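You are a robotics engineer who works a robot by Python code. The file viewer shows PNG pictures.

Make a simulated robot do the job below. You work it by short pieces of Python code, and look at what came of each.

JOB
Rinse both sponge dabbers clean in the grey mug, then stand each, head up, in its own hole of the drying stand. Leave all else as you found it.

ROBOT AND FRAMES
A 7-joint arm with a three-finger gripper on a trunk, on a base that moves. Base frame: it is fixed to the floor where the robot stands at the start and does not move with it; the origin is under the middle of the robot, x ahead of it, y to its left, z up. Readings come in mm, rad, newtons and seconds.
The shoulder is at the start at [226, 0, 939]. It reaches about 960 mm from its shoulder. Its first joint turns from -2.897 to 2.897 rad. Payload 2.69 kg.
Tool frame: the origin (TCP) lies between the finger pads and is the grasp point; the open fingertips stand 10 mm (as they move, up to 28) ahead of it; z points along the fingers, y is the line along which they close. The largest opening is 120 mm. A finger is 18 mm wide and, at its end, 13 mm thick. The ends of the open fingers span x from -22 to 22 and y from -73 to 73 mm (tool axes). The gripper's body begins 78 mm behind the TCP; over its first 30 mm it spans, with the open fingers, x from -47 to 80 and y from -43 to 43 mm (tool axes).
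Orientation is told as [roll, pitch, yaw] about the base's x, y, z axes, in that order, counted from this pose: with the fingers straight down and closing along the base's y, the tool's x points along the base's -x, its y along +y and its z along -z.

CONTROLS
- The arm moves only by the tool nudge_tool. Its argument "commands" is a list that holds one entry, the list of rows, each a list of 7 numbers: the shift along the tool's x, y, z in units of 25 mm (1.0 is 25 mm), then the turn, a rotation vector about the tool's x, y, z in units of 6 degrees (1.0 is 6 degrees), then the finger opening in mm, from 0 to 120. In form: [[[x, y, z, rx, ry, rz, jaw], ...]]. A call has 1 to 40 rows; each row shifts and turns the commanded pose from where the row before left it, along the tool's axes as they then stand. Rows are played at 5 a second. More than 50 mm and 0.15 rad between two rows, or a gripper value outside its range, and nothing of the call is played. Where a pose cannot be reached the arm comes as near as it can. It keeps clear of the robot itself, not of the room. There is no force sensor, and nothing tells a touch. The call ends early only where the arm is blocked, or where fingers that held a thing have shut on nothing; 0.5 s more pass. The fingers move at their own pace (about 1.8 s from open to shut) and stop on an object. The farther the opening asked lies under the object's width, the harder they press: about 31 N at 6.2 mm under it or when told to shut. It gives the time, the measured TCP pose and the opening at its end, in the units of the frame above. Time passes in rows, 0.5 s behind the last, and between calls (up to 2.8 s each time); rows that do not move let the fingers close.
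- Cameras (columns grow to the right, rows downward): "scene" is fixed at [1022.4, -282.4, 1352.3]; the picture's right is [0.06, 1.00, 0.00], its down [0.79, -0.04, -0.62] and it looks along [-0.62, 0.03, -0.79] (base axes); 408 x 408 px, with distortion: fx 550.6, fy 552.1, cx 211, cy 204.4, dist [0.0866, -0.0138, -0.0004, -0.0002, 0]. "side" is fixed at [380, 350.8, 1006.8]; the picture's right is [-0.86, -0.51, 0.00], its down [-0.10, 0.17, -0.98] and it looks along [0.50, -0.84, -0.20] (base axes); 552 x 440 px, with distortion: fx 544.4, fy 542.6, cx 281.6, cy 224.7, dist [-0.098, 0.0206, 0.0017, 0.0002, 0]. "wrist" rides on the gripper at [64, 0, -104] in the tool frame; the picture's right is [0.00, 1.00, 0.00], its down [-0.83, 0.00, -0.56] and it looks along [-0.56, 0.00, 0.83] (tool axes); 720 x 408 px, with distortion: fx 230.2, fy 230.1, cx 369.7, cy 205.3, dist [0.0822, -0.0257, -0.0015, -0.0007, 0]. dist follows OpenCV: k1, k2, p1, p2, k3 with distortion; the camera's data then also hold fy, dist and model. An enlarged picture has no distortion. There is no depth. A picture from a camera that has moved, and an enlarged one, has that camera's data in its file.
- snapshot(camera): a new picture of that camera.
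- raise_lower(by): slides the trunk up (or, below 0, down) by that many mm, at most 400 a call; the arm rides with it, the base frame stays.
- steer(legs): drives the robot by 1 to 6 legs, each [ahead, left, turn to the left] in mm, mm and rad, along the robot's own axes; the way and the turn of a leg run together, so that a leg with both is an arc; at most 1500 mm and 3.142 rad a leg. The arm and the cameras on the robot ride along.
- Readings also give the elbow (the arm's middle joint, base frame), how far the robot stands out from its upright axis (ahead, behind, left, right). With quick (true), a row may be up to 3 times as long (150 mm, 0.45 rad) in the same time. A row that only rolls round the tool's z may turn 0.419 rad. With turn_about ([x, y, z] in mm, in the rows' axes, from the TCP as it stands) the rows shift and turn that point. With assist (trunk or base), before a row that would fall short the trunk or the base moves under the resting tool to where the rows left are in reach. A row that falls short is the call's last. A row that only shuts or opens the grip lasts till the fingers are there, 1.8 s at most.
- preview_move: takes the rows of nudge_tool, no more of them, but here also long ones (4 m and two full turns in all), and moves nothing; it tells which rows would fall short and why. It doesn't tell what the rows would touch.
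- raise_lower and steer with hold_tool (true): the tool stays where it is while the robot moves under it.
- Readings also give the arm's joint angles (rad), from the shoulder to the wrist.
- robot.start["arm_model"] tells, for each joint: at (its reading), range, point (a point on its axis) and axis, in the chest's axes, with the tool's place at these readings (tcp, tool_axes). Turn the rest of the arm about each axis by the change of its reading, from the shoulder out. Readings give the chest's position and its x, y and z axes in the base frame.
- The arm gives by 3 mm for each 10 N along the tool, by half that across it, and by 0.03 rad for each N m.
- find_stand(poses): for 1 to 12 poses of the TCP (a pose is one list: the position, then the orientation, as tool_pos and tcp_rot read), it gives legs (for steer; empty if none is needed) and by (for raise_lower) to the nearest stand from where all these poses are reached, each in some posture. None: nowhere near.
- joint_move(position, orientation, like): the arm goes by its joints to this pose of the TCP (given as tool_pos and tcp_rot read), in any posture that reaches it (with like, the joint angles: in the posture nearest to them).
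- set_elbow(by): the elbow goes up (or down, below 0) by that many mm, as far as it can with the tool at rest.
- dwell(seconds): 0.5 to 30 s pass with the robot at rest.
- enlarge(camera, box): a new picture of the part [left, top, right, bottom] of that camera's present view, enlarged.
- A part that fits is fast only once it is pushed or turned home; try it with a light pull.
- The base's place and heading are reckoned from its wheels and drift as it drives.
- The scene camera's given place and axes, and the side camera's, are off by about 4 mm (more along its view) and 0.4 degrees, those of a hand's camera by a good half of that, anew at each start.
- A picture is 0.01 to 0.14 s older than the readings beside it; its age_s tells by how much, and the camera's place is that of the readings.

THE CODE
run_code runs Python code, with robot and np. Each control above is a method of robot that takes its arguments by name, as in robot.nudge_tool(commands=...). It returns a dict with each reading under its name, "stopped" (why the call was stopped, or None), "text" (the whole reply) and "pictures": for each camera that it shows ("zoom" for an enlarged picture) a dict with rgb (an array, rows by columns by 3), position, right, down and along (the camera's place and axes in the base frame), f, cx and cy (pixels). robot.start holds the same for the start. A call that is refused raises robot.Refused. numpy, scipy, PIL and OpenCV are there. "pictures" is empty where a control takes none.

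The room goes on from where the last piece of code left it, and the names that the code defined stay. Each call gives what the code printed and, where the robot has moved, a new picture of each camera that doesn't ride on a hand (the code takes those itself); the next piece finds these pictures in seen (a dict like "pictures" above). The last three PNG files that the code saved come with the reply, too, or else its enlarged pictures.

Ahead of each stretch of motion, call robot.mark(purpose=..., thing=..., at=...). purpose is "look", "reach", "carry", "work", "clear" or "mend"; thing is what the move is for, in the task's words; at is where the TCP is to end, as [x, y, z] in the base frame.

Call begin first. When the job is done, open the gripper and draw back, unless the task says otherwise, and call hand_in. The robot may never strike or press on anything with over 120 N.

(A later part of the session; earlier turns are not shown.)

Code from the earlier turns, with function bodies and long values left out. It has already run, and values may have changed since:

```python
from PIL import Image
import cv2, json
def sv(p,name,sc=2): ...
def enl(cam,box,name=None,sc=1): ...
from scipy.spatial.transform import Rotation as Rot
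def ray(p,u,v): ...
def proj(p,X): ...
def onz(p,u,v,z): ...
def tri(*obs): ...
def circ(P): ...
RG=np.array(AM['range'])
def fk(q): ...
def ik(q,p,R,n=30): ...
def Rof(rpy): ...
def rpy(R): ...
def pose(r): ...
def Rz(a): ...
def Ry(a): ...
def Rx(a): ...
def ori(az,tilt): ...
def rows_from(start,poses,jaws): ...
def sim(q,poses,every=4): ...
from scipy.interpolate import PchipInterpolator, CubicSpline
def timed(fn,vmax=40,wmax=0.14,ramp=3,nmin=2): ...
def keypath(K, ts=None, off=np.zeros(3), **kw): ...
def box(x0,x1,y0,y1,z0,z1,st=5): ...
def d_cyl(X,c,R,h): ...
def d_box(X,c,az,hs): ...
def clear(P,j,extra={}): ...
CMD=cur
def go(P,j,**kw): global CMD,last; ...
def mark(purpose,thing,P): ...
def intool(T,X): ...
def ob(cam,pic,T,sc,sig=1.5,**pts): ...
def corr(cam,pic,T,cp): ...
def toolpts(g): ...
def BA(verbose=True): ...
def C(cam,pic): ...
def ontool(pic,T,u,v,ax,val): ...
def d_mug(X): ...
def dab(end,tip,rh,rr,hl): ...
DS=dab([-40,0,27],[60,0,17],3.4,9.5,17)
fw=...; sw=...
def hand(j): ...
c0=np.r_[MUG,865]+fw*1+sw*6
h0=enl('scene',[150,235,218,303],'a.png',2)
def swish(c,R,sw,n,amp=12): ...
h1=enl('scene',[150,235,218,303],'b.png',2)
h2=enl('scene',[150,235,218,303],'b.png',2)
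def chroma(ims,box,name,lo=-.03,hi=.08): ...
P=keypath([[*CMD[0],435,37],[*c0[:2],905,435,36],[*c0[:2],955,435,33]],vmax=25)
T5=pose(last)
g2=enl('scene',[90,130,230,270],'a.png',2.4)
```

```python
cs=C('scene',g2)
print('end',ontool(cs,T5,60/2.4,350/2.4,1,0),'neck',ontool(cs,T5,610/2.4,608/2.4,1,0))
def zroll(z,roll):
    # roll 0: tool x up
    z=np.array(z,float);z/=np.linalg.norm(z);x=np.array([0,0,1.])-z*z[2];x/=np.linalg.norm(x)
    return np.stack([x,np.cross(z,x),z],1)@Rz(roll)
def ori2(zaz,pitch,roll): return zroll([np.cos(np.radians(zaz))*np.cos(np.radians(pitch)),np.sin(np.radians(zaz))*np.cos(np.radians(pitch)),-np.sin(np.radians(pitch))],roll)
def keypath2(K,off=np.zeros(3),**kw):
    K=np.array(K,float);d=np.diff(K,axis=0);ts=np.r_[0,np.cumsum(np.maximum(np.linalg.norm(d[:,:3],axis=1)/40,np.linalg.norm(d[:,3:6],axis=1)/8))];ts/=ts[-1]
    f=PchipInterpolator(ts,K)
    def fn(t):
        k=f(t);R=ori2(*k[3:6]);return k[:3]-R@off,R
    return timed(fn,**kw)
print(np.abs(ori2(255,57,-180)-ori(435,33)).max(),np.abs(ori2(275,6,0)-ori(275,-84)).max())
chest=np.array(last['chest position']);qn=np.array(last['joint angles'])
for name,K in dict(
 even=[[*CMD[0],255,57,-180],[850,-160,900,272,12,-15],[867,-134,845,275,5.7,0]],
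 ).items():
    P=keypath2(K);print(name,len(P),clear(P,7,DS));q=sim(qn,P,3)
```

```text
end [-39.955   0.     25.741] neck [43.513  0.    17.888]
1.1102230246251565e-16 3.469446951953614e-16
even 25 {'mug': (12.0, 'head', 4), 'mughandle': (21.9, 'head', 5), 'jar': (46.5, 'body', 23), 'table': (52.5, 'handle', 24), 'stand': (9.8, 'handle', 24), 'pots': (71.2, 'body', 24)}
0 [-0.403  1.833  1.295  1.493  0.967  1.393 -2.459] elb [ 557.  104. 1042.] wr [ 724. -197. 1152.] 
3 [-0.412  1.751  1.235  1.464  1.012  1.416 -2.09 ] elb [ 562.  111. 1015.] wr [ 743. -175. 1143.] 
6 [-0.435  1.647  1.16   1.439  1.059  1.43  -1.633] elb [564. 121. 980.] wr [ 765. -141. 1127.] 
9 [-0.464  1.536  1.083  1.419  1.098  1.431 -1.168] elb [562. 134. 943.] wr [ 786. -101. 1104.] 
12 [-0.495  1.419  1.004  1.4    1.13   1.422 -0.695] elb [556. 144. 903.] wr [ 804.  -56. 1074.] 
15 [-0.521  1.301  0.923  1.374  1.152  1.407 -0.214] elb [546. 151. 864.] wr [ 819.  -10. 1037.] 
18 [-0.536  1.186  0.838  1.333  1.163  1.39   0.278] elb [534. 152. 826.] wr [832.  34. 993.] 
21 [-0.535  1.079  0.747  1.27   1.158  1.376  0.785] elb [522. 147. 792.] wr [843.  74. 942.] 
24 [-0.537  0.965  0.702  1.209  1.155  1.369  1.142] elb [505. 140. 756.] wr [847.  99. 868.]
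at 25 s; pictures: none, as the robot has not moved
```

```python
def swivel(q,dz,maxn=400):
    q=np.array(q,float);p,R,ps,ax=fk(q);z0=ps[3][2]
    for _ in range(maxn):
        pp,RR,ps,ax=fk(q)
        if abs(ps[3][2]-z0)>=abs(dz):break
        J=np.r_[np.cross(ax,pp-ps).T/300,ax.T];n=np.linalg.svd(J)[2][-1]
        g=fk(q+1e-3*n)[2][3][2]-ps[3][2]
        q2=ik(q+0.01*n*np.sign(g*dz),p,R)
        if ((q2<RG[:,0]+.03)|(q2>RG[:,1]-.03)).any():break
        q=q2
    return q
for dz in (60,100):
    q=swivel(qn,dz);print('elbow+',dz,q);sim(q,P,8)
pe,Re=np.array([867,-134,930.]),ori2(275,5.7,0)
Pd=keypath2([[*pe,275,5.7,0],[867,-134,816,275,5.7,0]])
qe0=sim(qn,keypath2([[*CMD[0],255,57,-180],[*pe,275,5.7,0]]),0)
for dz in (250,300,330):
    qe=swivel(qe0,dz);print('joint move',dz,qe,fk(qe)[2][3]);sim(qe,Pd,10)
    Pj=[fk(qn+(qe-qn)*t)[:2] for t in np.linspace(0,1,21)];print(clear(Pj,7,DS),[p.round() for p,_ in Pj[::4]])
```

```text
elbow+ 60 [-0.437  2.044  1.512  1.487  0.697  1.24  -2.347]
0 [-0.441  2.037  1.506  1.493  0.706  1.24  -2.316] elb [ 531.  105. 1103.] wr [ 724. -197. 1152.] 
8 [-0.513  1.724  1.291  1.425  0.88   1.298 -1.232] elb [ 551.  144. 1003.] wr [ 779. -115. 1113.] 
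16 [-0.595  1.358  1.056  1.362  1.002  1.299  0.005] elb [538. 174. 880.] wr [ 824.    5. 1023.] 
24 [-0.602  1.018  0.848  1.209  1.036  1.301  1.178] elb [504. 159. 770.] wr [847.  99. 868.] 
elbow+ 100 [-0.438  2.132  1.607  1.487  0.575  1.188 -2.272]
0 [-0.443  2.124  1.601  1.493  0.585  1.187 -2.241] elb [ 518.   99. 1128.] wr [ 724. -197. 1152.] 
8 [-0.53   1.795  1.373  1.425  0.78   1.244 -1.181] elb [ 545.  147. 1026.] wr [ 779. -115. 1113.] 
16 [-0.62   1.406  1.128  1.362  0.925  1.254  0.037] elb [535. 182. 895.] wr [ 824.    5. 1023.] 
24 [-0.629  1.046  0.915  1.209  0.977  1.27   1.198] elb [503. 167. 777.] wr [847.  99. 868.] 
joint move 250 [-0.694  1.918  2.06   1.23  -0.556  1.107  1.866] [ 510.463  196.023 1046.021]
0 [-0.692  1.906  2.065  1.231 -0.553  1.105  1.877] elb [ 512.  197. 1042.] wr [847.  99. 946.] 
5 [-0.661  1.733  2.126  1.187 -0.507  1.095  2.01 ] elb [527. 196. 979.] wr [847.  99. 839.] 
{'mug': (1.7, 'head', 8), 'mughandle': (5.6, 'head', 9), 'jar': (77.9, 'dark', 16), 'table': (127.2, 'head', 5), 'stand': (94.4, 'handle', 19), 'pots': (120.1, 'body', 20)} [array([ 691., -323.,  957.]), array([ 692., -304.,  935.]), array([ 711., -283.,  928.]), array([ 749., -252.,  928.]), array([ 804., -205.,  930.]), array([ 867., -134.,  930.])]
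joint move 300 [-0.535  2.095  2.452  1.231 -0.949  1.263  2.045] [ 517.257  146.511 1095.591]
0 [-0.534  2.083  2.455  1.231 -0.946  1.261  2.057] elb [ 519.  147. 1092.] wr [847.  99. 946.] 
5 [-0.506  1.898  2.497  1.187 -0.913  1.241  2.194] elb [ 542.  151. 1028.] wr [847.  99. 839.] 
{'mug': (-1.1, 'f1', 13), 'mughandle': (4.7, 'head', 12), 'jar': (60.2, 'dark', 16), 'table': (103.9, 'head', 6), 'stand': (89.2, 'handle', 19), 'pots': (120.1, 'body', 20)} [array([ 691., -323.,  957.]), array([ 673., -308.,  919.]), array([ 681., -290.,  905.]), array([ 721., -263.,  905.]), array([ 788., -215.,  914.]), array([ 867., -134.,  930.])]
joint move 330 [-0.496  2.12   2.531  1.231 -1.014  1.298  2.069] [ 518.849  135.61  1102.309]
0 [-0.495  2.108  2.533  1.231 -1.013  1.295  2.081] elb [ 521.  136. 1098.] wr [847.  99. 946.] 
5 [-0.47   1.922  2.571  1.187 -0.982  1.274  2.219] elb [ 545.  141. 1035.] wr [847.  99. 839.] LIM
{'mug': (-1.1, 'handle', 14), 'mughandle': (4.6, 'head', 12), 'jar': (56.0, 'dark', 16), 'table': (98.0, 'head', 7), 'stand': (87.7, 'handle', 19), 'pots': (120.1, 'body', 20)} [array([ 691., -323.,  957.]), array([ 669., -309.,  915.]), array([ 675., -291.,  900.]), array([ 715., -265.,  900.]), array([ 785., -217.,  909.]), array([ 867., -134.,  930.])]
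at 25 s; pictures: none, as the robot has not moved
```

```python
for name,K in dict(
 late=[[*CMD[0],255,57,-180],[820,-190,960,272,15,-150],[867,-134,930,275,5.7,0]],
 late2=[[*CMD[0],255,57,-180],[780,-220,965,280,25,-130],[867,-134,930,275,5.7,0]],
 mid=[[*CMD[0],255,57,-180],[780,-230,965,270,30,-100],[867,-134,930,275,5.7,0]],
 vert=[[*CMD[0],255,57,-180],[760,-240,965,320,60,-50],[867,-134,930,275,5.7,0]],
 vert2=[[*CMD[0],255,57,-180],[780,-230,965,310,45,-90],[867,-134,930,275,5.7,0]],
 ).items():
  for dz in (0,70):
    P=keypath2(K);q=sim(swivel(qn,dz) if dz else qn,P,0);print(name,dz,len(P),q,fk(q)[2][3],fk(sim(q,Pd,0))[2][3])
```

```text
late 0 28 [-0.505  1.075  0.628  1.23   1.159  1.382  0.996] [525.017 141.524 793.007] [499.59  130.286 741.706]
late 70 28 [-0.585  1.137  0.798  1.23   1.015  1.298  1.041] [520.862 164.984 810.199] [498.401 153.017 756.976]
late2 0 26 [-0.523  1.088  0.666  1.23   1.128  1.363  1.005] [524.07  146.905 796.429] [499.249 135.449 744.735]
late2 70 26 [-0.588  1.14   0.804  1.23   1.009  1.295  1.043] [520.707 165.814 810.912] [498.375 153.837 757.629]
mid 0 25 [-0.518  1.084  0.655  1.23   1.137  1.368  1.002] [524.335 145.43  795.474] [499.339 134.029 743.878]
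mid 70 25 [-0.592  1.144  0.814  1.23   0.999  1.29   1.047] [520.465 167.195 812.154] [498.334 155.195 758.727]
vert 0 27 [-0.615  1.168  0.869  1.23   0.949  1.264  1.065] [519.173 174.29  818.891] [498.182 162.224 764.788]
vert 70 27 [-0.655  1.217  0.971  1.23   0.849  1.216  1.106] [516.827 186.908 832.985] [498.202 174.912 777.565]
vert2 0 25 [-0.611  1.163  0.859  1.23   0.959  1.269  1.062] [519.411 172.987 817.597] [498.202 160.929 763.622]
vert2 70 25 [-0.644  1.202  0.94   1.23   0.88   1.23   1.093] [517.521 183.218 828.542] [498.151 171.175 773.524]
at 25 s; pictures: none, as the robot has not moved
```

```python
Pa=keypath2([[*CMD[0],255,57,-180],[745,-225,975,259,46,-160]])
qa=sim(qn,Pa,10);print(len(Pa),clear(Pa,7,DS))
for zz in (920,950):
  pe=np.array([867,-134,zz]);qe=ik([-0.62,2.0,2.25,1.23,-0.75,1.18,1.95],pe,Re);print(qe,fk(qe)[2][3])
  Pj=[fk(qa+(qe-qa)*t)[:2] for t in np.linspace(0,1,21)];print(clear(Pj,7,DS),[p.round() for p,_ in Pj[::4]])
  sim(qe,keypath2([[*pe,275,5.7,0],[867,-134,816,275,5.7,0]]),10)
for az in (266,270,275,280): 
    R=ori2(az,5.7,0);print(az,clear([(np.array([870,-161,778])-R@[-40,0,26.5],R)],20))
```

```text
0 [-0.418  1.829  1.289  1.495  0.962  1.394 -2.461] elb [ 555.  109. 1041.] wr [ 727. -189. 1152.] 
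5 [-0.576  1.683  1.155  1.426  0.946  1.463 -2.012] elb [542. 167. 994.] wr [ 776.  -64. 1144.] 
6 {'mug': (17.2, 'head', 1), 'mughandle': (59.2, 'f2', 1), 'jar': (115.3, 'head', 5), 'table': (150.5, 'head', 0), 'stand': (144.0, 'head', 5), 'pots': (241.8, 'head', 5)}
[-0.626  1.995  2.247  1.231 -0.749  1.171  1.976] [ 515.213  175.309 1067.172]
{'mug': (14.4, 'head', 6), 'mughandle': (33.7, 'head', 8), 'jar': (64.9, 'dark', 15), 'table': (127.1, 'handle', 19), 'stand': (84.4, 'handle', 19), 'pots': (112.1, 'body', 20)} [array([ 745., -225.,  975.]), array([ 723., -238.,  948.]), array([ 724., -239.,  934.]), array([ 752., -226.,  926.]), array([ 803., -194.,  922.]), array([ 867., -134.,  920.])]
0 [-0.625  1.984  2.25   1.231 -0.747  1.169  1.987] elb [ 517.  176. 1063.] wr [847.  99. 936.] 
5 [-0.595  1.82   2.299  1.187 -0.709  1.157  2.108] elb [ 534.  177. 1005.] wr [847.  99. 839.] 
[-0.631  2.04   2.233  1.226 -0.76   1.183  1.932] [ 509.536  172.585 1082.638]
{'mug': (19.7, 'head', 6), 'mughandle': (40.0, 'head', 7), 'jar': (83.0, 'dark', 15), 'table': (150.0, 'head', 4), 'stand': (111.8, 'handle', 19), 'pots': (136.8, 'body', 20)} [array([ 745., -225.,  975.]), array([ 723., -237.,  952.]), array([ 724., -238.,  942.]), array([ 752., -225.,  940.]), array([ 803., -193.,  942.]), array([ 867., -134.,  950.])]
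0 [-0.63   2.027  2.237  1.229 -0.757  1.179  1.946] elb [ 511.  174. 1078.] wr [847.  99. 964.] 
5 [-0.595  1.82   2.299  1.187 -0.709  1.157  2.108] elb [ 534.  177. 1005.] wr [847.  99. 839.] 
266 {'mug': (148.1, 'f2', 0), 'mughandle': (144.5, 'f2', 0), 'jar': (64.0, 'body', 0), 'table': (32.7, 'dark', 0), 'stand': (3.2, 'f2', 0), 'pots': (50.2, 'body', 0)}
270 {'mug': (147.2, 'f2', 0), 'mughandle': (143.0, 'f2', 0), 'jar': (56.0, 'body', 0), 'table': (32.7, 'dark', 0), 'stand': (3.2, 'f2', 0), 'pots': (57.9, 'body', 0)}
275 {'mug': (146.3, 'f2', 0), 'mughandle': (141.2, 'f2', 0), 'jar': (46.1, 'body', 0), 'table': (32.7, 'dark', 0), 'stand': (3.2, 'f2', 0), 'pots': (67.8, 'body', 0)}
280 {'mug': (145.6, 'f2', 0), 'mughandle': (139.5, 'f2', 0), 'jar': (36.5, 'body', 0), 'table': (32.7, 'dark', 0), 'stand': (3.2, 'f2', 0), 'pots': (77.8, 'body', 0)}
at 25 s; pictures: none, as the robot has not moved
```

```python
Re=ori2(272,5.2,0)
for mid,zz in (([780,-190,975,262,38,-150],930),([810,-165,970,266,30,-135],915),([770,-200,985,260,42,-150],940)):
  Pa=keypath2([[*CMD[0],255,57,-180],mid])
  qa=sim(qn,Pa,0);print(len(Pa),fk(qa)[2][3],clear(Pa,7,DS)['mug'])
  pe=np.array([869,-134,zz]);qe=ik([-0.62,2.0,2.25,1.23,-0.75,1.18,1.95],pe,Re);print(qe,fk(qe)[2][3])
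  Pj=[fk(qa+(qe-qa)*t)[:2] for t in np.linspace(0,1,21)];print(clear(Pj,7,DS),[p.round() for p,_ in Pj[::4]])
```

```text
7 [539.163 179.509 960.958] (15.0, 'head', 1)
[-0.593  1.979  2.252  1.148 -0.725  1.252  1.934] [ 522.656  166.705 1061.511]
{'mug': (29.9, 'f1', 9), 'mughandle': (52.4, 'head', 8), 'jar': (70.8, 'dark', 14), 'table': (132.5, 'wrist', 17), 'stand': (92.4, 'handle', 18), 'pots': (115.5, 'body', 20)} [array([ 780., -190.,  975.]), array([ 755., -213.,  950.]), array([ 751., -220.,  935.]), array([ 771., -212.,  928.]), array([ 813., -185.,  925.]), array([ 869., -134.,  930.])]
9 [536.063 185.629 925.893] (12.9, 'head', 2)
[-0.59   1.956  2.259  1.149 -0.72   1.247  1.955] [ 525.256  167.629 1053.668]
{'mug': (32.6, 'handle', 10), 'mughandle': (60.5, 'head', 8), 'jar': (62.2, 'dark', 14), 'table': (117.9, 'wrist', 17), 'stand': (78.2, 'handle', 19), 'pots': (103.3, 'body', 20)} [array([ 810., -165.,  970.]), array([ 779., -200.,  948.]), array([ 769., -213.,  931.]), array([ 782., -209.,  920.]), array([ 818., -184.,  913.]), array([ 869., -134.,  915.])]
7 [543.286 168.526 980.361] (17.7, 'head', 1)
[-0.594  1.993  2.248  1.147 -0.729  1.255  1.92 ] [ 520.941  165.955 1066.573]
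{'mug': (33.9, 'f1', 9), 'mughandle': (54.2, 'head', 8), 'jar': (81.2, 'dark', 15), 'table': (145.0, 'handle', 18), 'stand': (102.9, 'handle', 19), 'pots': (124.0, 'body', 20)} [array([ 770., -200.,  985.]), array([ 747., -220.,  960.]), array([ 745., -225.,  946.]), array([ 767., -215.,  939.]), array([ 811., -187.,  936.]), array([ 869., -134.,  940.])]
at 25 s; pictures: none, as the robot has not moved
```

```python
Re=ori2(273,5.3,0);pe=np.array([868.5,-134,930.])
Pa=keypath2([[*CMD[0],255,57,-180],[715,-285,975,256.5,53,-172],[775,-195,987,260,42,-150]])
qe=ik([-0.62,2.0,2.25,1.23,-0.75,1.18,1.95],pe,Re)
print(clear(Pa,7,DS))
mark('carry','small sponge dabber to the SMALL hole of the drying stand',[(pe,Re)])
r=go(Pa,0)
assert r['stopped'] is None
last=robot.joint_move(position=pe.tolist(),orientation=rpy(Re).tolist(),like=qe.tolist());print(last['text'])
CMD=(pe,Re);T6=pose(last);print(T6[0]-pe,np.degrees(Rot.from_matrix(T6[1]@Re.T).as_rotvec()))
W6=robot.snapshot(camera='wrist')['pictures']['wrist'];sv(W6,'c.png',1.6)
```

```text
{'mug': (25.2, 'head', 1), 'mughandle': (61.5, 'head', 0), 'jar': (122.5, 'head', 6), 'table': (153.3, 'head', 0), 'stand': (141.3, 'head', 6), 'pots': (215.5, 'head', 6)}
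t: 27.1
tool_pos: [777.1, -194.5, 985.5]
tcp_rot: [0.509, -0.702, -2.453]
finger_gap: 7.0
joint angles: [-0.571, 1.644, 1.096, 1.297, 0.946, 1.524, -1.765]
elbow: [543.9, 166.4, 980.1]
joints allow a turn about the tool's z of: [4.887, -1.571]
trunk travel left (down, up): [-516.0, 98.0]
robot x, y, heading: [2.1, 1.9, -0.0]
stands out: [862.0, 306.0, 306.0, 306.0]
chest position: [125.9, -0.2, 938.8]
chest axes: [[1.0, 0.0, 0.0001], [0.0, 1.0, 0.0], [-0.0001, 0.0, 1.0]]
err [ 2.1  0.5 -1.5] [-0.174  0.067  0.32 ]
t: 31.8
tool_pos: [869.6, -133.3, 929.8]
tcp_rot: [-0.034, 1.474, 1.586]
finger_gap: 7.0
joint angles: [-0.642, 1.937, 2.14, 1.171, -0.616, 1.19, 1.89]
elbow: [517.7, 183.2, 1049.6]
trunk travel left (down, up): [-516.0, 98.0]
robot x, y, heading: [2.1, 1.9, -0.0]
stands out: [907.0, 306.0, 306.0, 306.0]
chest position: [125.9, -0.2, 939.6]
chest axes: [[1.0, 0.0, 0.0], [0.0, 1.0, 0.0], [0.0, 0.0, 1.0]]
[ 1.1  0.7 -0.2] [ 0.252 -0.176 -0.19 ]
at 32 s; pictures: scene, side, c.png
```

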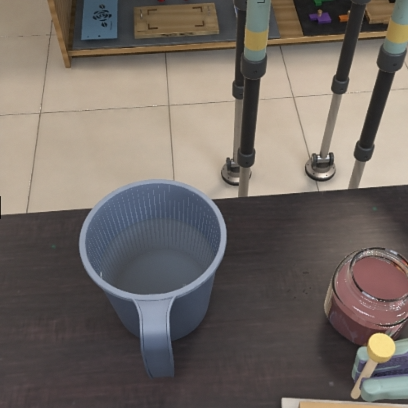

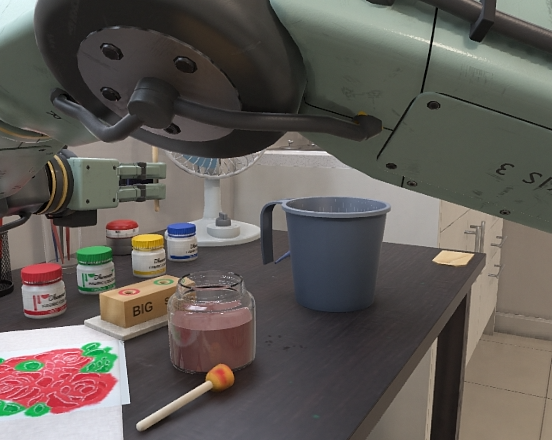

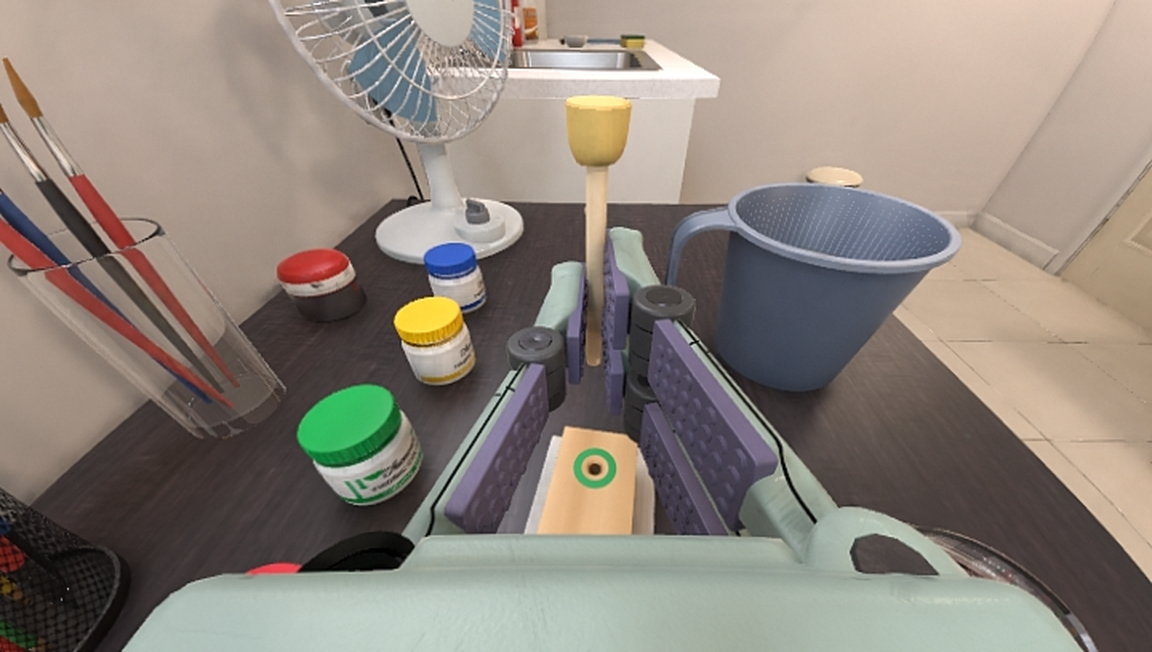

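```python
k1=enl('side',[105,135,205,220],'a.png',2)
k2=enl('scene',[328,325,408,405],'b.png',2.4)
k3=enl('wrist',[310,205,430,335],'c.png',1.6)
```

```text
at 32 s; pictures: a.png, b.png, c.png
```

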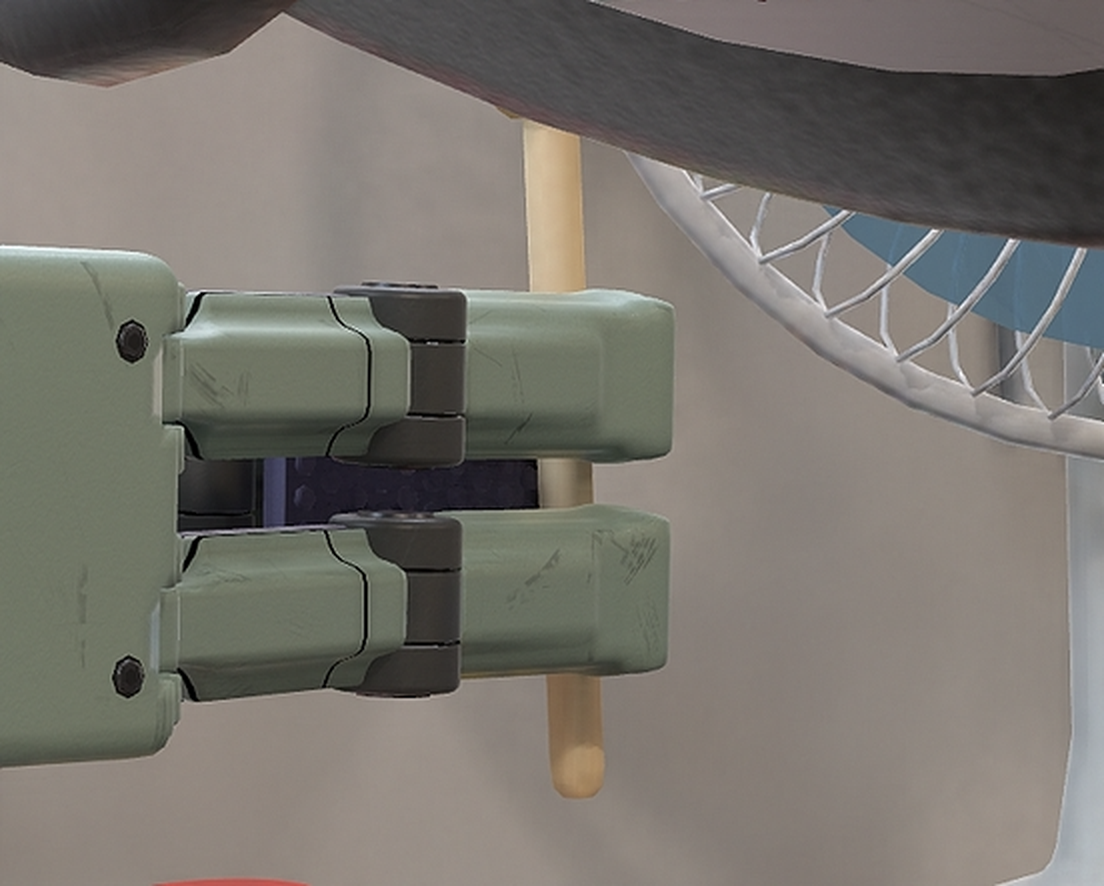

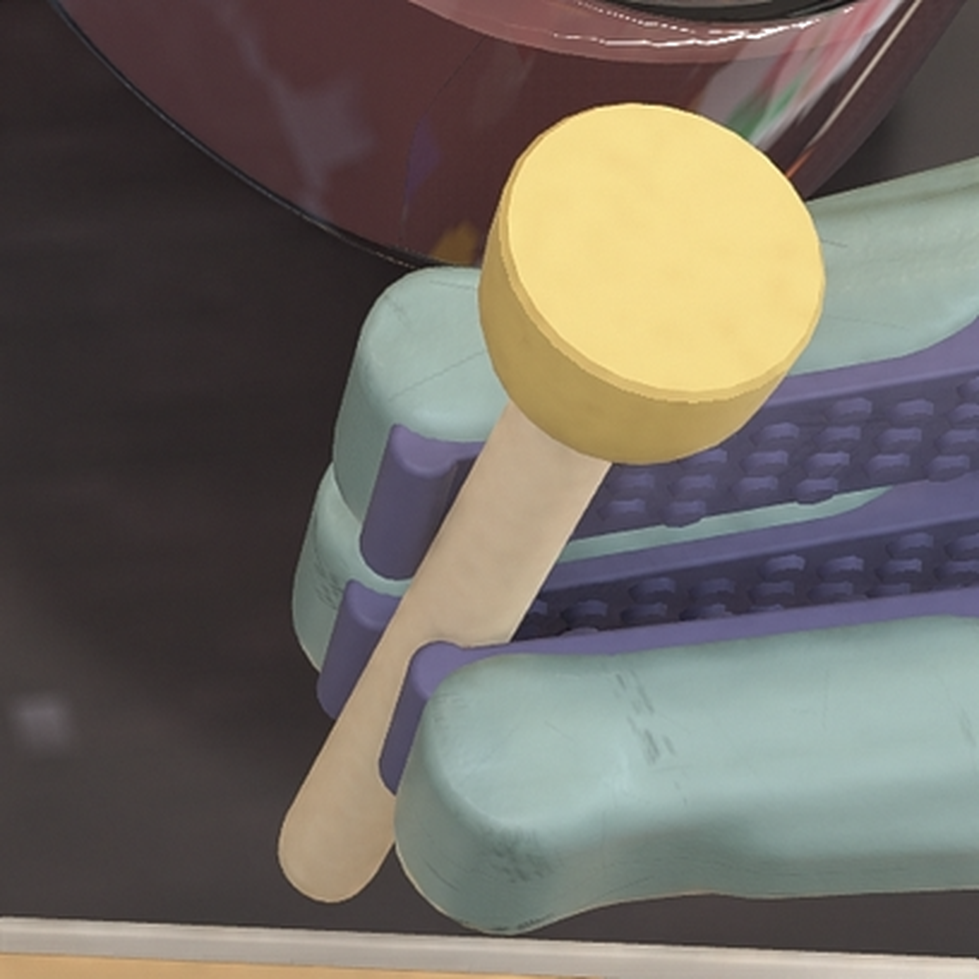

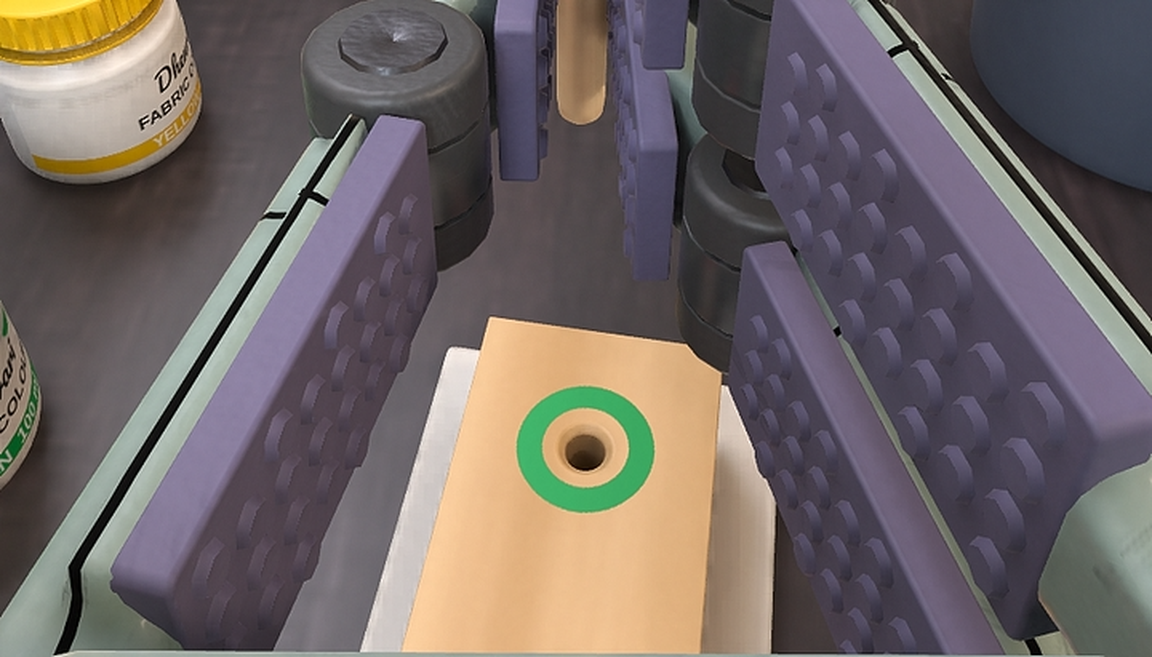

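```python
ob('side',k1,T6,2,2.5,t_spC=(132,341),t_spD=(128,677),e6=(578,772))
ob('scene',k2,T6,2.4,2,e6=(333,846))
ob('wrist',k3,T6,1.6,2,e6=(581,101),hS=(585.5,447),C=(489,317))
CP,GG,WW=BA()
print('end',WW['e6'],intool(T6,WW['e6']))
tipw=tri((C('scene',k2),665/2.4,249/2.4),(C('wrist',W6),598.5/1.6,99.5/1.6));print(tipw,intool(T6,tipw[0]))
print([ontool(C('side',k1),T6,u/2,v/2,1,0) for u,v in [(553,135),(566,485),(578,772),(578,797)]])
print(onz(C('wrist',k3),585.5/1.6,447/1.6,WW['hS'][2]))
```

```text
{'scene': array([ 0.552,  1.026,  0.473, -0.121, -0.05 ,  0.417]), 'side': array([-2.609, -0.179,  1.162, -0.003,  0.171,  0.008]), 'wrist': array([-0.362, -2.598, -0.711, -0.017, -0.286, -0.166])}
{'xa': 23.3, 'xb': 10.2, 'ky': 23.9, 'kz': -22.5, 'tx': 22.1, 'tz': 28.8, 'xs': 17.0, 'z1': -128.0, 'z2': -91.9, 'oy': 74.0, 'oz': -42.7, 'sy': 41.9}
{'A': array([ 841.044, -184.402,  791.201]), 'B': array([852.964, -75.365, 792.585]), 'C': array([ 890.968, -190.198,  790.772]), 'e6': array([ 869.659, -155.287,  890.565]), 'g1': array([576.945, -34.262, 749.252]), 'g2': array([ 579.616, -232.137,  748.1  ]), 'g3': array([ 609.981, -464.618,  750.261]), 'hS': array([ 868.659, -160.378,  792.249]), 'sEnd': array([ 703.403, -234.571,  753.282]), 'sTip': array([ 729.331, -140.695,  758.266])}
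[('wrist', 't_kn2', array([ 3. , -0.1])), ('wrist', 't_kn1', array([7.6, 0.5])), ('wrist', 't_tip', array([3.8, 0.1])), ('scene', 'g1', array([-0.2,  1.9])), ('wrist', 't_on1', array([-5.4,  0.3])), ('wrist', 't_on2', array([-1.8, -0.6]))]
end [ 869.659 -155.287  890.565] [-36.927   1.148  25.65 ]
(array([ 869.158, -156.1  ,  988.159]), [0.94, 0.94]) [60.289  1.368 17.007]
[array([41.971,  0.   , 19.49 ]), array([-0.753,  0.   , 23.292]), array([-36.571,   0.   ,  26.728]), array([-39.715,   0.   ,  26.835])]
[ 868.298 -160.256  792.249]
at 32 s; pictures: none, as the robot has not moved
```

```python
eT=np.array([-39.9,1.15,26.0])
HS=np.array([868.5,-160.3,792.3])
Ri=ori2(273,5.2,0)
tgt=HS+[0,0,8]-Ri@eT;print(tgt)
P=keypath2([[*CMD[0],273,5.3,0],[*tgt,273,5.2,0]],vmax=18,ramp=4)
print(len(P),clear(P,7,DS));sim(np.array(last['joint angles']),P,20)
mark('carry','small sponge dabber to the SMALL hole of the drying stand',P)
r=go(P,0);T7=pose(last)
k1=enl('side',[112,230,204,304],'a.png',2)
k3=enl('wrist',[335,200,405,270],'c.png',1.6)
```

```text
[ 868.483 -137.994  842.392]
9 {'mug': (146.2, 'f2', 5), 'mughandle': (144.5, 'f2', 8), 'jar': (50.4, 'body', 8), 'table': (50.1, 'handle', 8), 'stand': (7.4, 'handle', 8), 'pots': (65.1, 'body', 8)}
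0 [-0.644  1.933  2.139  1.176 -0.619  1.185  1.895] elb [ 518.  182. 1049.] wr [856. 100. 949.] 
8 [-0.618  1.797  2.182  1.154 -0.586  1.166  2.005] elb [ 532.  182. 1000.] wr [856.  96. 864.] 
t: 34.1
tool_pos: [869.5, -138.9, 842.2]
tcp_rot: [-0.021, 1.475, 1.599]
finger_gap: 7.0
joint angles: [-0.637, 1.77, 2.126, 1.155, -0.515, 1.145, 1.972]
elbow: [530.7, 186.7, 996.1]
joints allow a turn about the tool's z of: [1.745, -5.061]
trunk travel left (down, up): [-516.0, 98.0]
robot x, y, heading: [2.1, 1.9, -0.0]
stands out: [908.0, 306.0, 306.0, 306.0]
chest position: [125.9, -0.2, 939.2]
chest axes: [[1.0, 0.0, 0.0], [0.0, 1.0, 0.0], [0.0, 0.0, 1.0]]
err [ 1.017 -0.906 -0.192] [ 0.293 -0.1   -0.186]
at 34 s; pictures: scene, side, a.png, c.png
```

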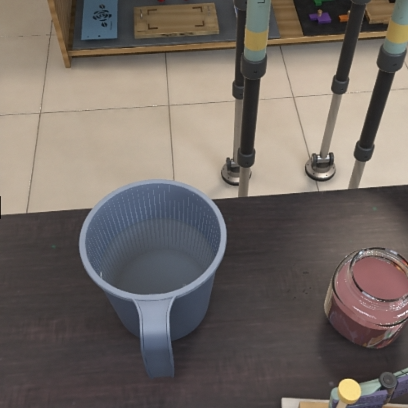

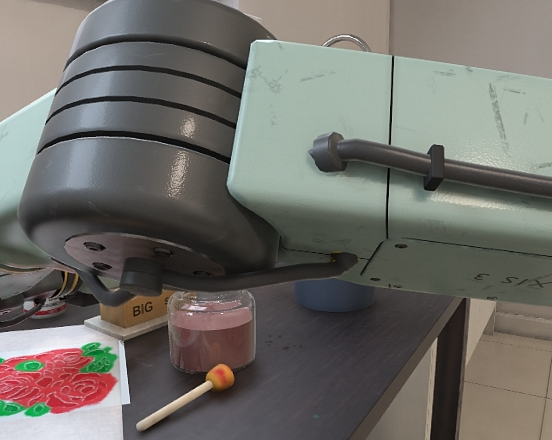

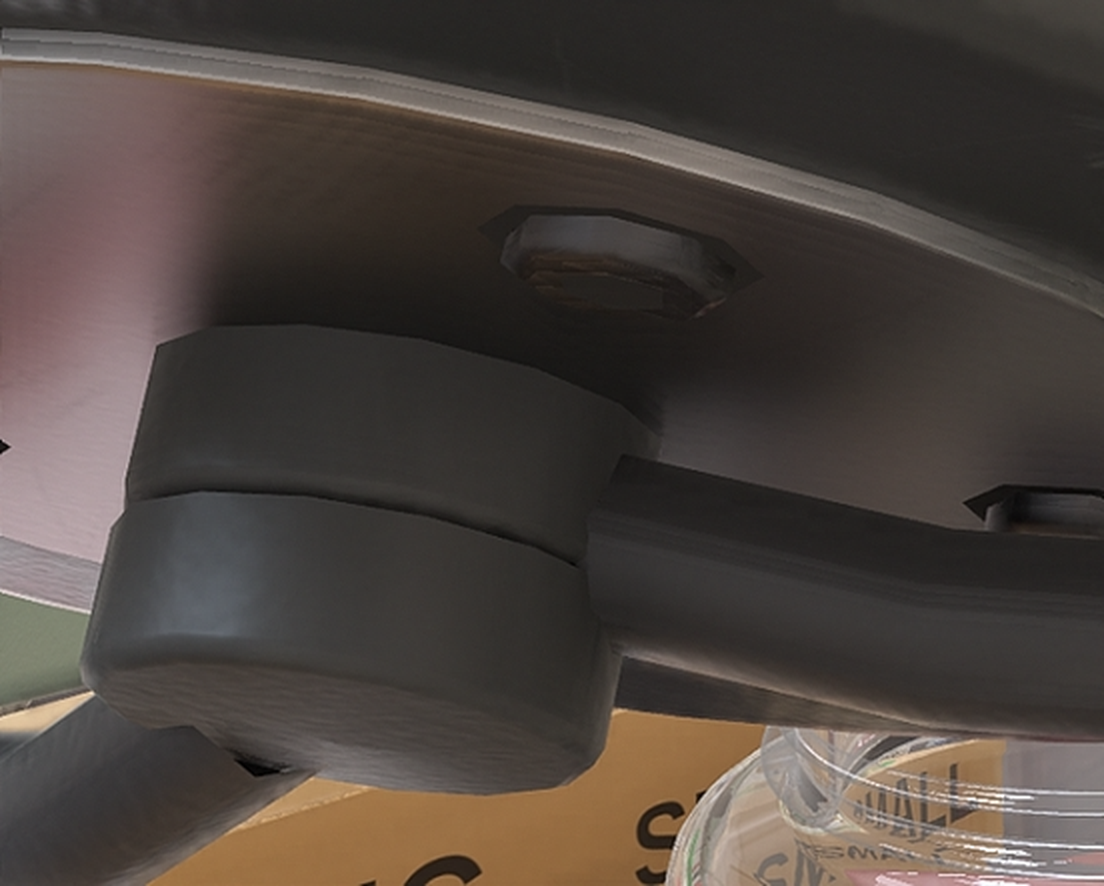

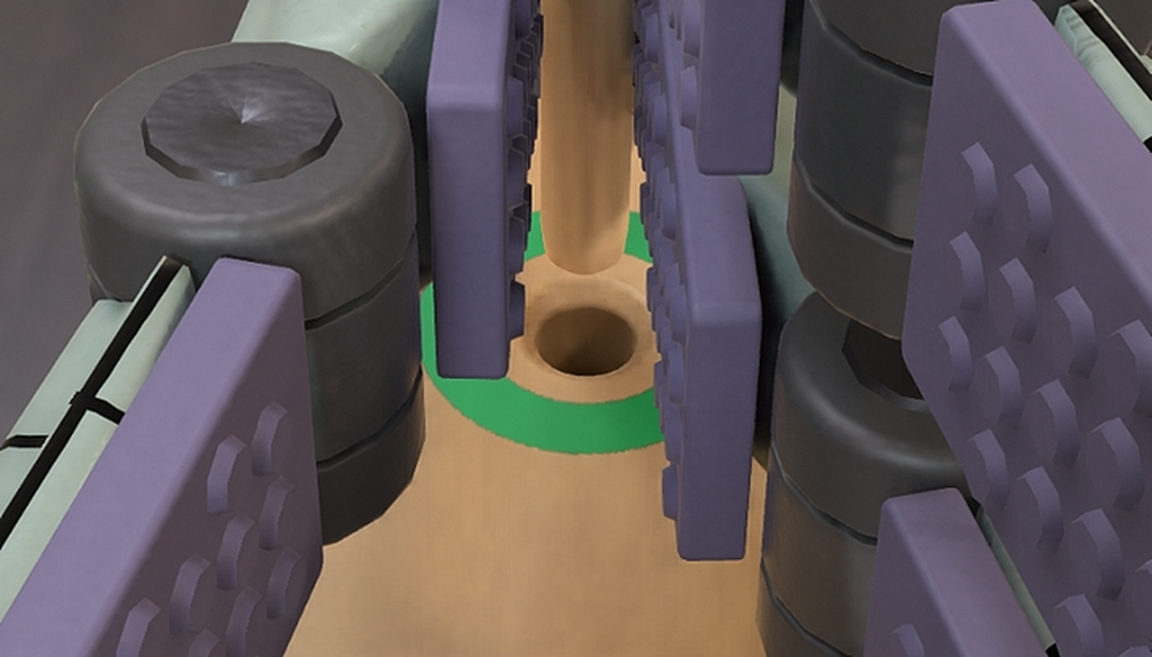

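```python
cw=C('wrist',k3)
h=onz(cw,587/1.6,326/1.6,HS[2]);print('hole',h, 'ring near',onz(cw,587/1.6,403/1.6,HS[2]),onz(cw,587/1.6,454/1.6,HS[2]))
e=ontool(cw,T7,585/1.6,232/1.6,0,-36.9);print('end tool',e,T7[0]+T7[1]@e, T7[0]+T7[1]@eT)
print('dir',T7[1]@(np.array([60.3,1.37,17.0])-eT))
k2=enl('scene',[315,340,383,408],'b.png',2.4)
```

```text
hole [ 868.592 -159.886  792.3  ] ring near [ 868.188 -151.974  792.3  ] [ 867.936 -147.041  792.3  ]
end tool [-36.9     1.803  23.812] [ 868.767 -159.135  803.188] [ 869.519 -160.991  799.994]
dir [ -0.391  -0.643 100.601]
at 34 s; pictures: b.png
```

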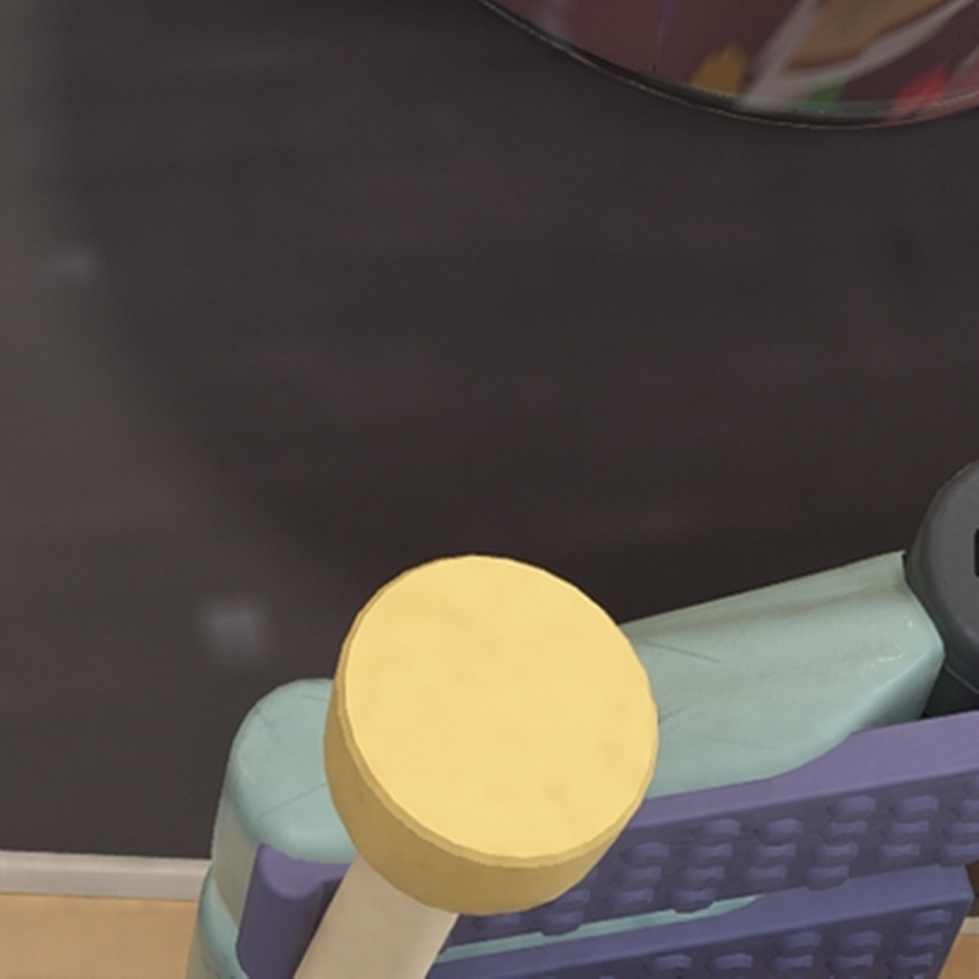

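```python
def lin(d,n):
    return [(CMD[0]+np.array(d,float)*(k+1)/n,CMD[1]) for k in range(n)]
P=lin([-0.2,0,-10],3)
mark('carry','small sponge dabber into the SMALL hole of the drying stand',P)
r=go(P,0);T8=pose(last)
k3=enl('wrist',[335,200,405,270],'c.png',1.6)
```

```text
t: 35.2
tool_pos: [867.4, -137.7, 833.4]
tcp_rot: [-0.023, 1.475, 1.598]
finger_gap: 7.0
joint angles: [-0.635, 1.754, 2.126, 1.147, -0.506, 1.148, 1.979]
elbow: [533.5, 189.3, 987.3]
joints allow a turn about the tool's z of: [1.745, -5.061]
trunk travel left (down, up): [-516.0, 98.0]
robot x, y, heading: [2.1, 1.9, -0.0]
stands out: [908.0, 306.0, 306.0, 306.0]
chest position: [125.8, -0.2, 939.3]
chest axes: [[1.0, 0.0, 0.0001], [0.0, 1.0, 0.0], [-0.0001, 0.0, 1.0]]
err [-0.883  0.294  1.008] [ 0.293 -0.111 -0.129]
at 35 s; pictures: scene, side, c.png
```

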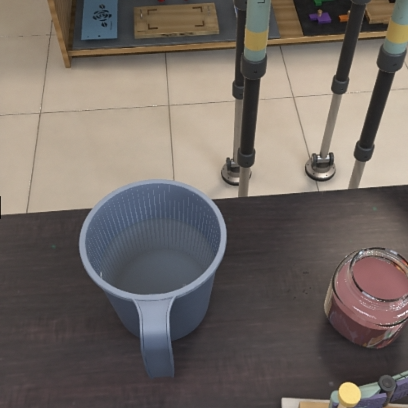

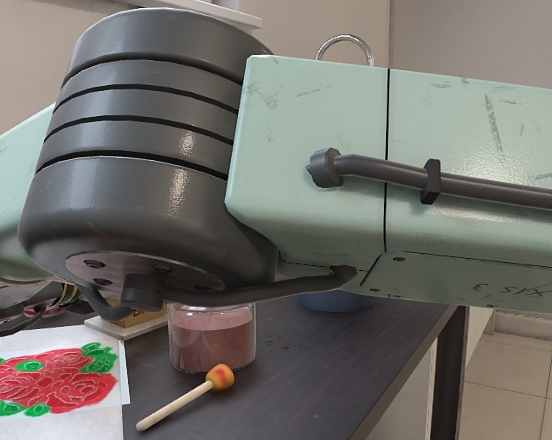

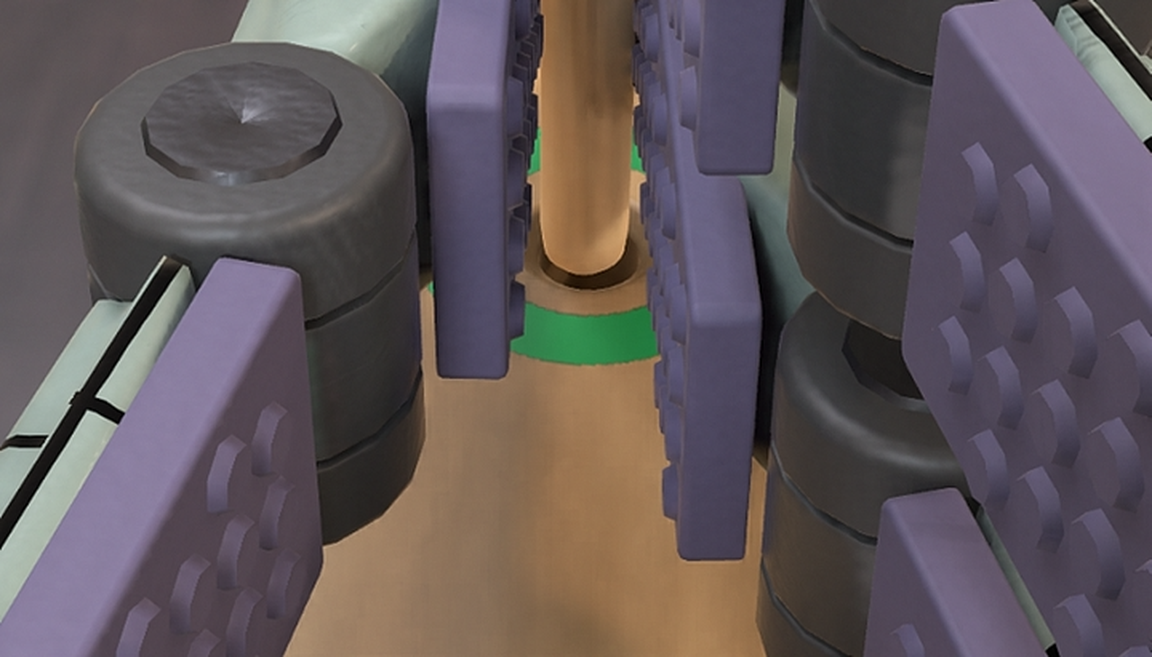

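```python
P=lin([0,0,-13.3],4)
mark('carry','small sponge dabber into the SMALL hole of the drying stand',P)
r=go(P,0);T9=pose(last)
k3=enl('wrist',[335,200,405,270],'c.png',1.6)
g3=enl('wrist',[290,40,470,220],'b.png',1.6)
```

```text
t: 36.5
tool_pos: [868.8, -138.4, 819.6]
tcp_rot: [-0.018, 1.475, 1.603]
finger_gap: 7.0
joint angles: [-0.63, 1.726, 2.128, 1.133, -0.492, 1.147, 1.99]
elbow: [533.8, 188.3, 976.0]
joints allow a turn about the tool's z of: [1.571, -5.061]
trunk travel left (down, up): [-516.0, 98.0]
robot x, y, heading: [2.1, 1.9, -0.0]
stands out: [909.0, 306.0, 306.0, 306.0]
chest position: [125.9, -0.2, 939.3]
chest axes: [[1.0, 0.0, 0.0], [0.0, 1.0, 0.0], [0.0, 0.0, 1.0]]
err [ 0.517 -0.406  0.508] [ 0.293 -0.084 -0.128]
at 37 s; pictures: scene, side, c.png, b.png
```

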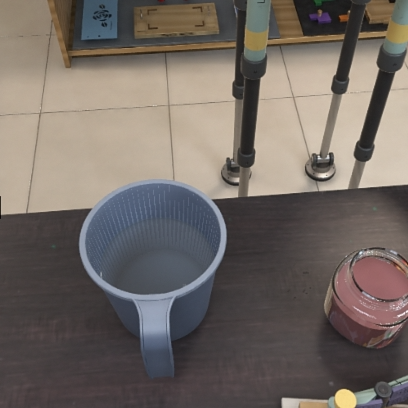

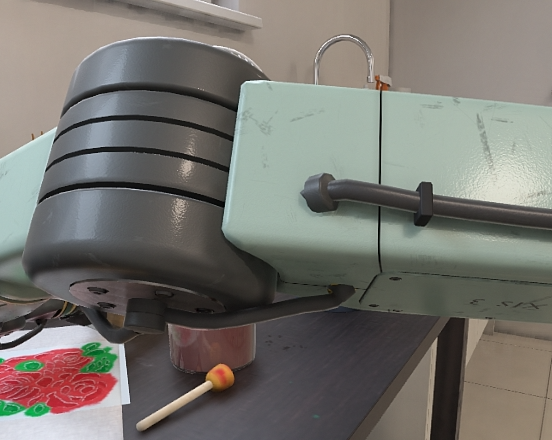

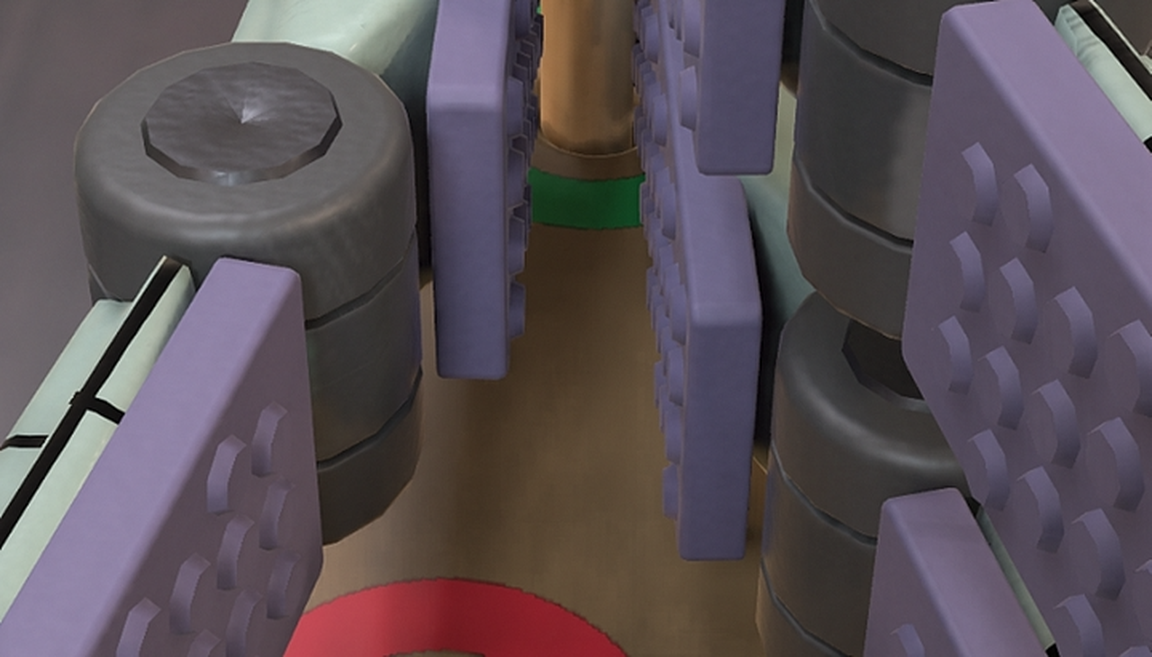

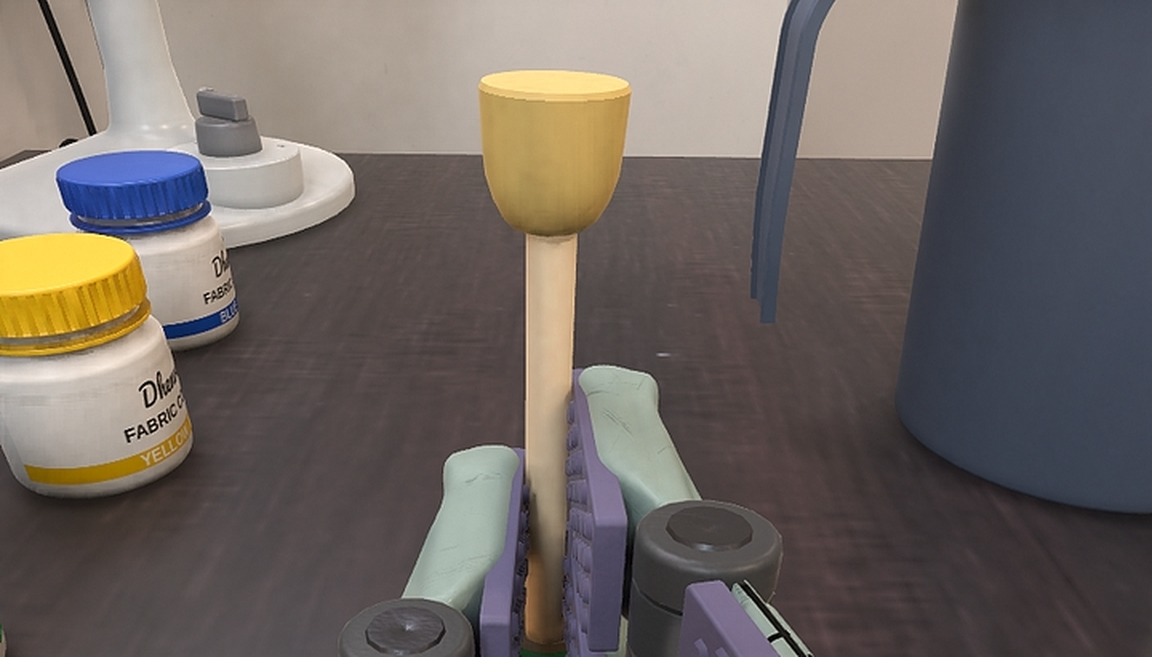

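```python
mark('clear','small sponge dabber',[CMD])
r=go([CMD,CMD],22);T10=pose(last)
k3=enl('wrist',[320,180,420,330],'c.png',1.6)
g4=enl('wrist',[290,40,470,220],'b.png',1.6)
```

```text
t: 37.5
tool_pos: [868.7, -138.1, 820.5]
tcp_rot: [-0.009, 1.484, 1.61]
finger_gap: 22.1
joint angles: [-0.63, 1.721, 2.124, 1.131, -0.494, 1.15, 1.991]
elbow: [534.0, 185.2, 974.4]
joints allow a turn about the tool's z of: [1.571, -5.061]
trunk travel left (down, up): [-516.0, 98.0]
robot x, y, heading: [2.1, 1.9, -0.0]
stands out: [909.0, 306.0, 306.0, 306.0]
chest position: [125.9, -0.2, 939.3]
chest axes: [[1.0, 0.0, 0.0], [0.0, 1.0, 0.0], [0.0, 0.0, 1.0]]
err [ 0.417 -0.106  1.408] [-0.225 -0.056 -0.24 ]
at 38 s; pictures: scene, side, c.png, b.png
```

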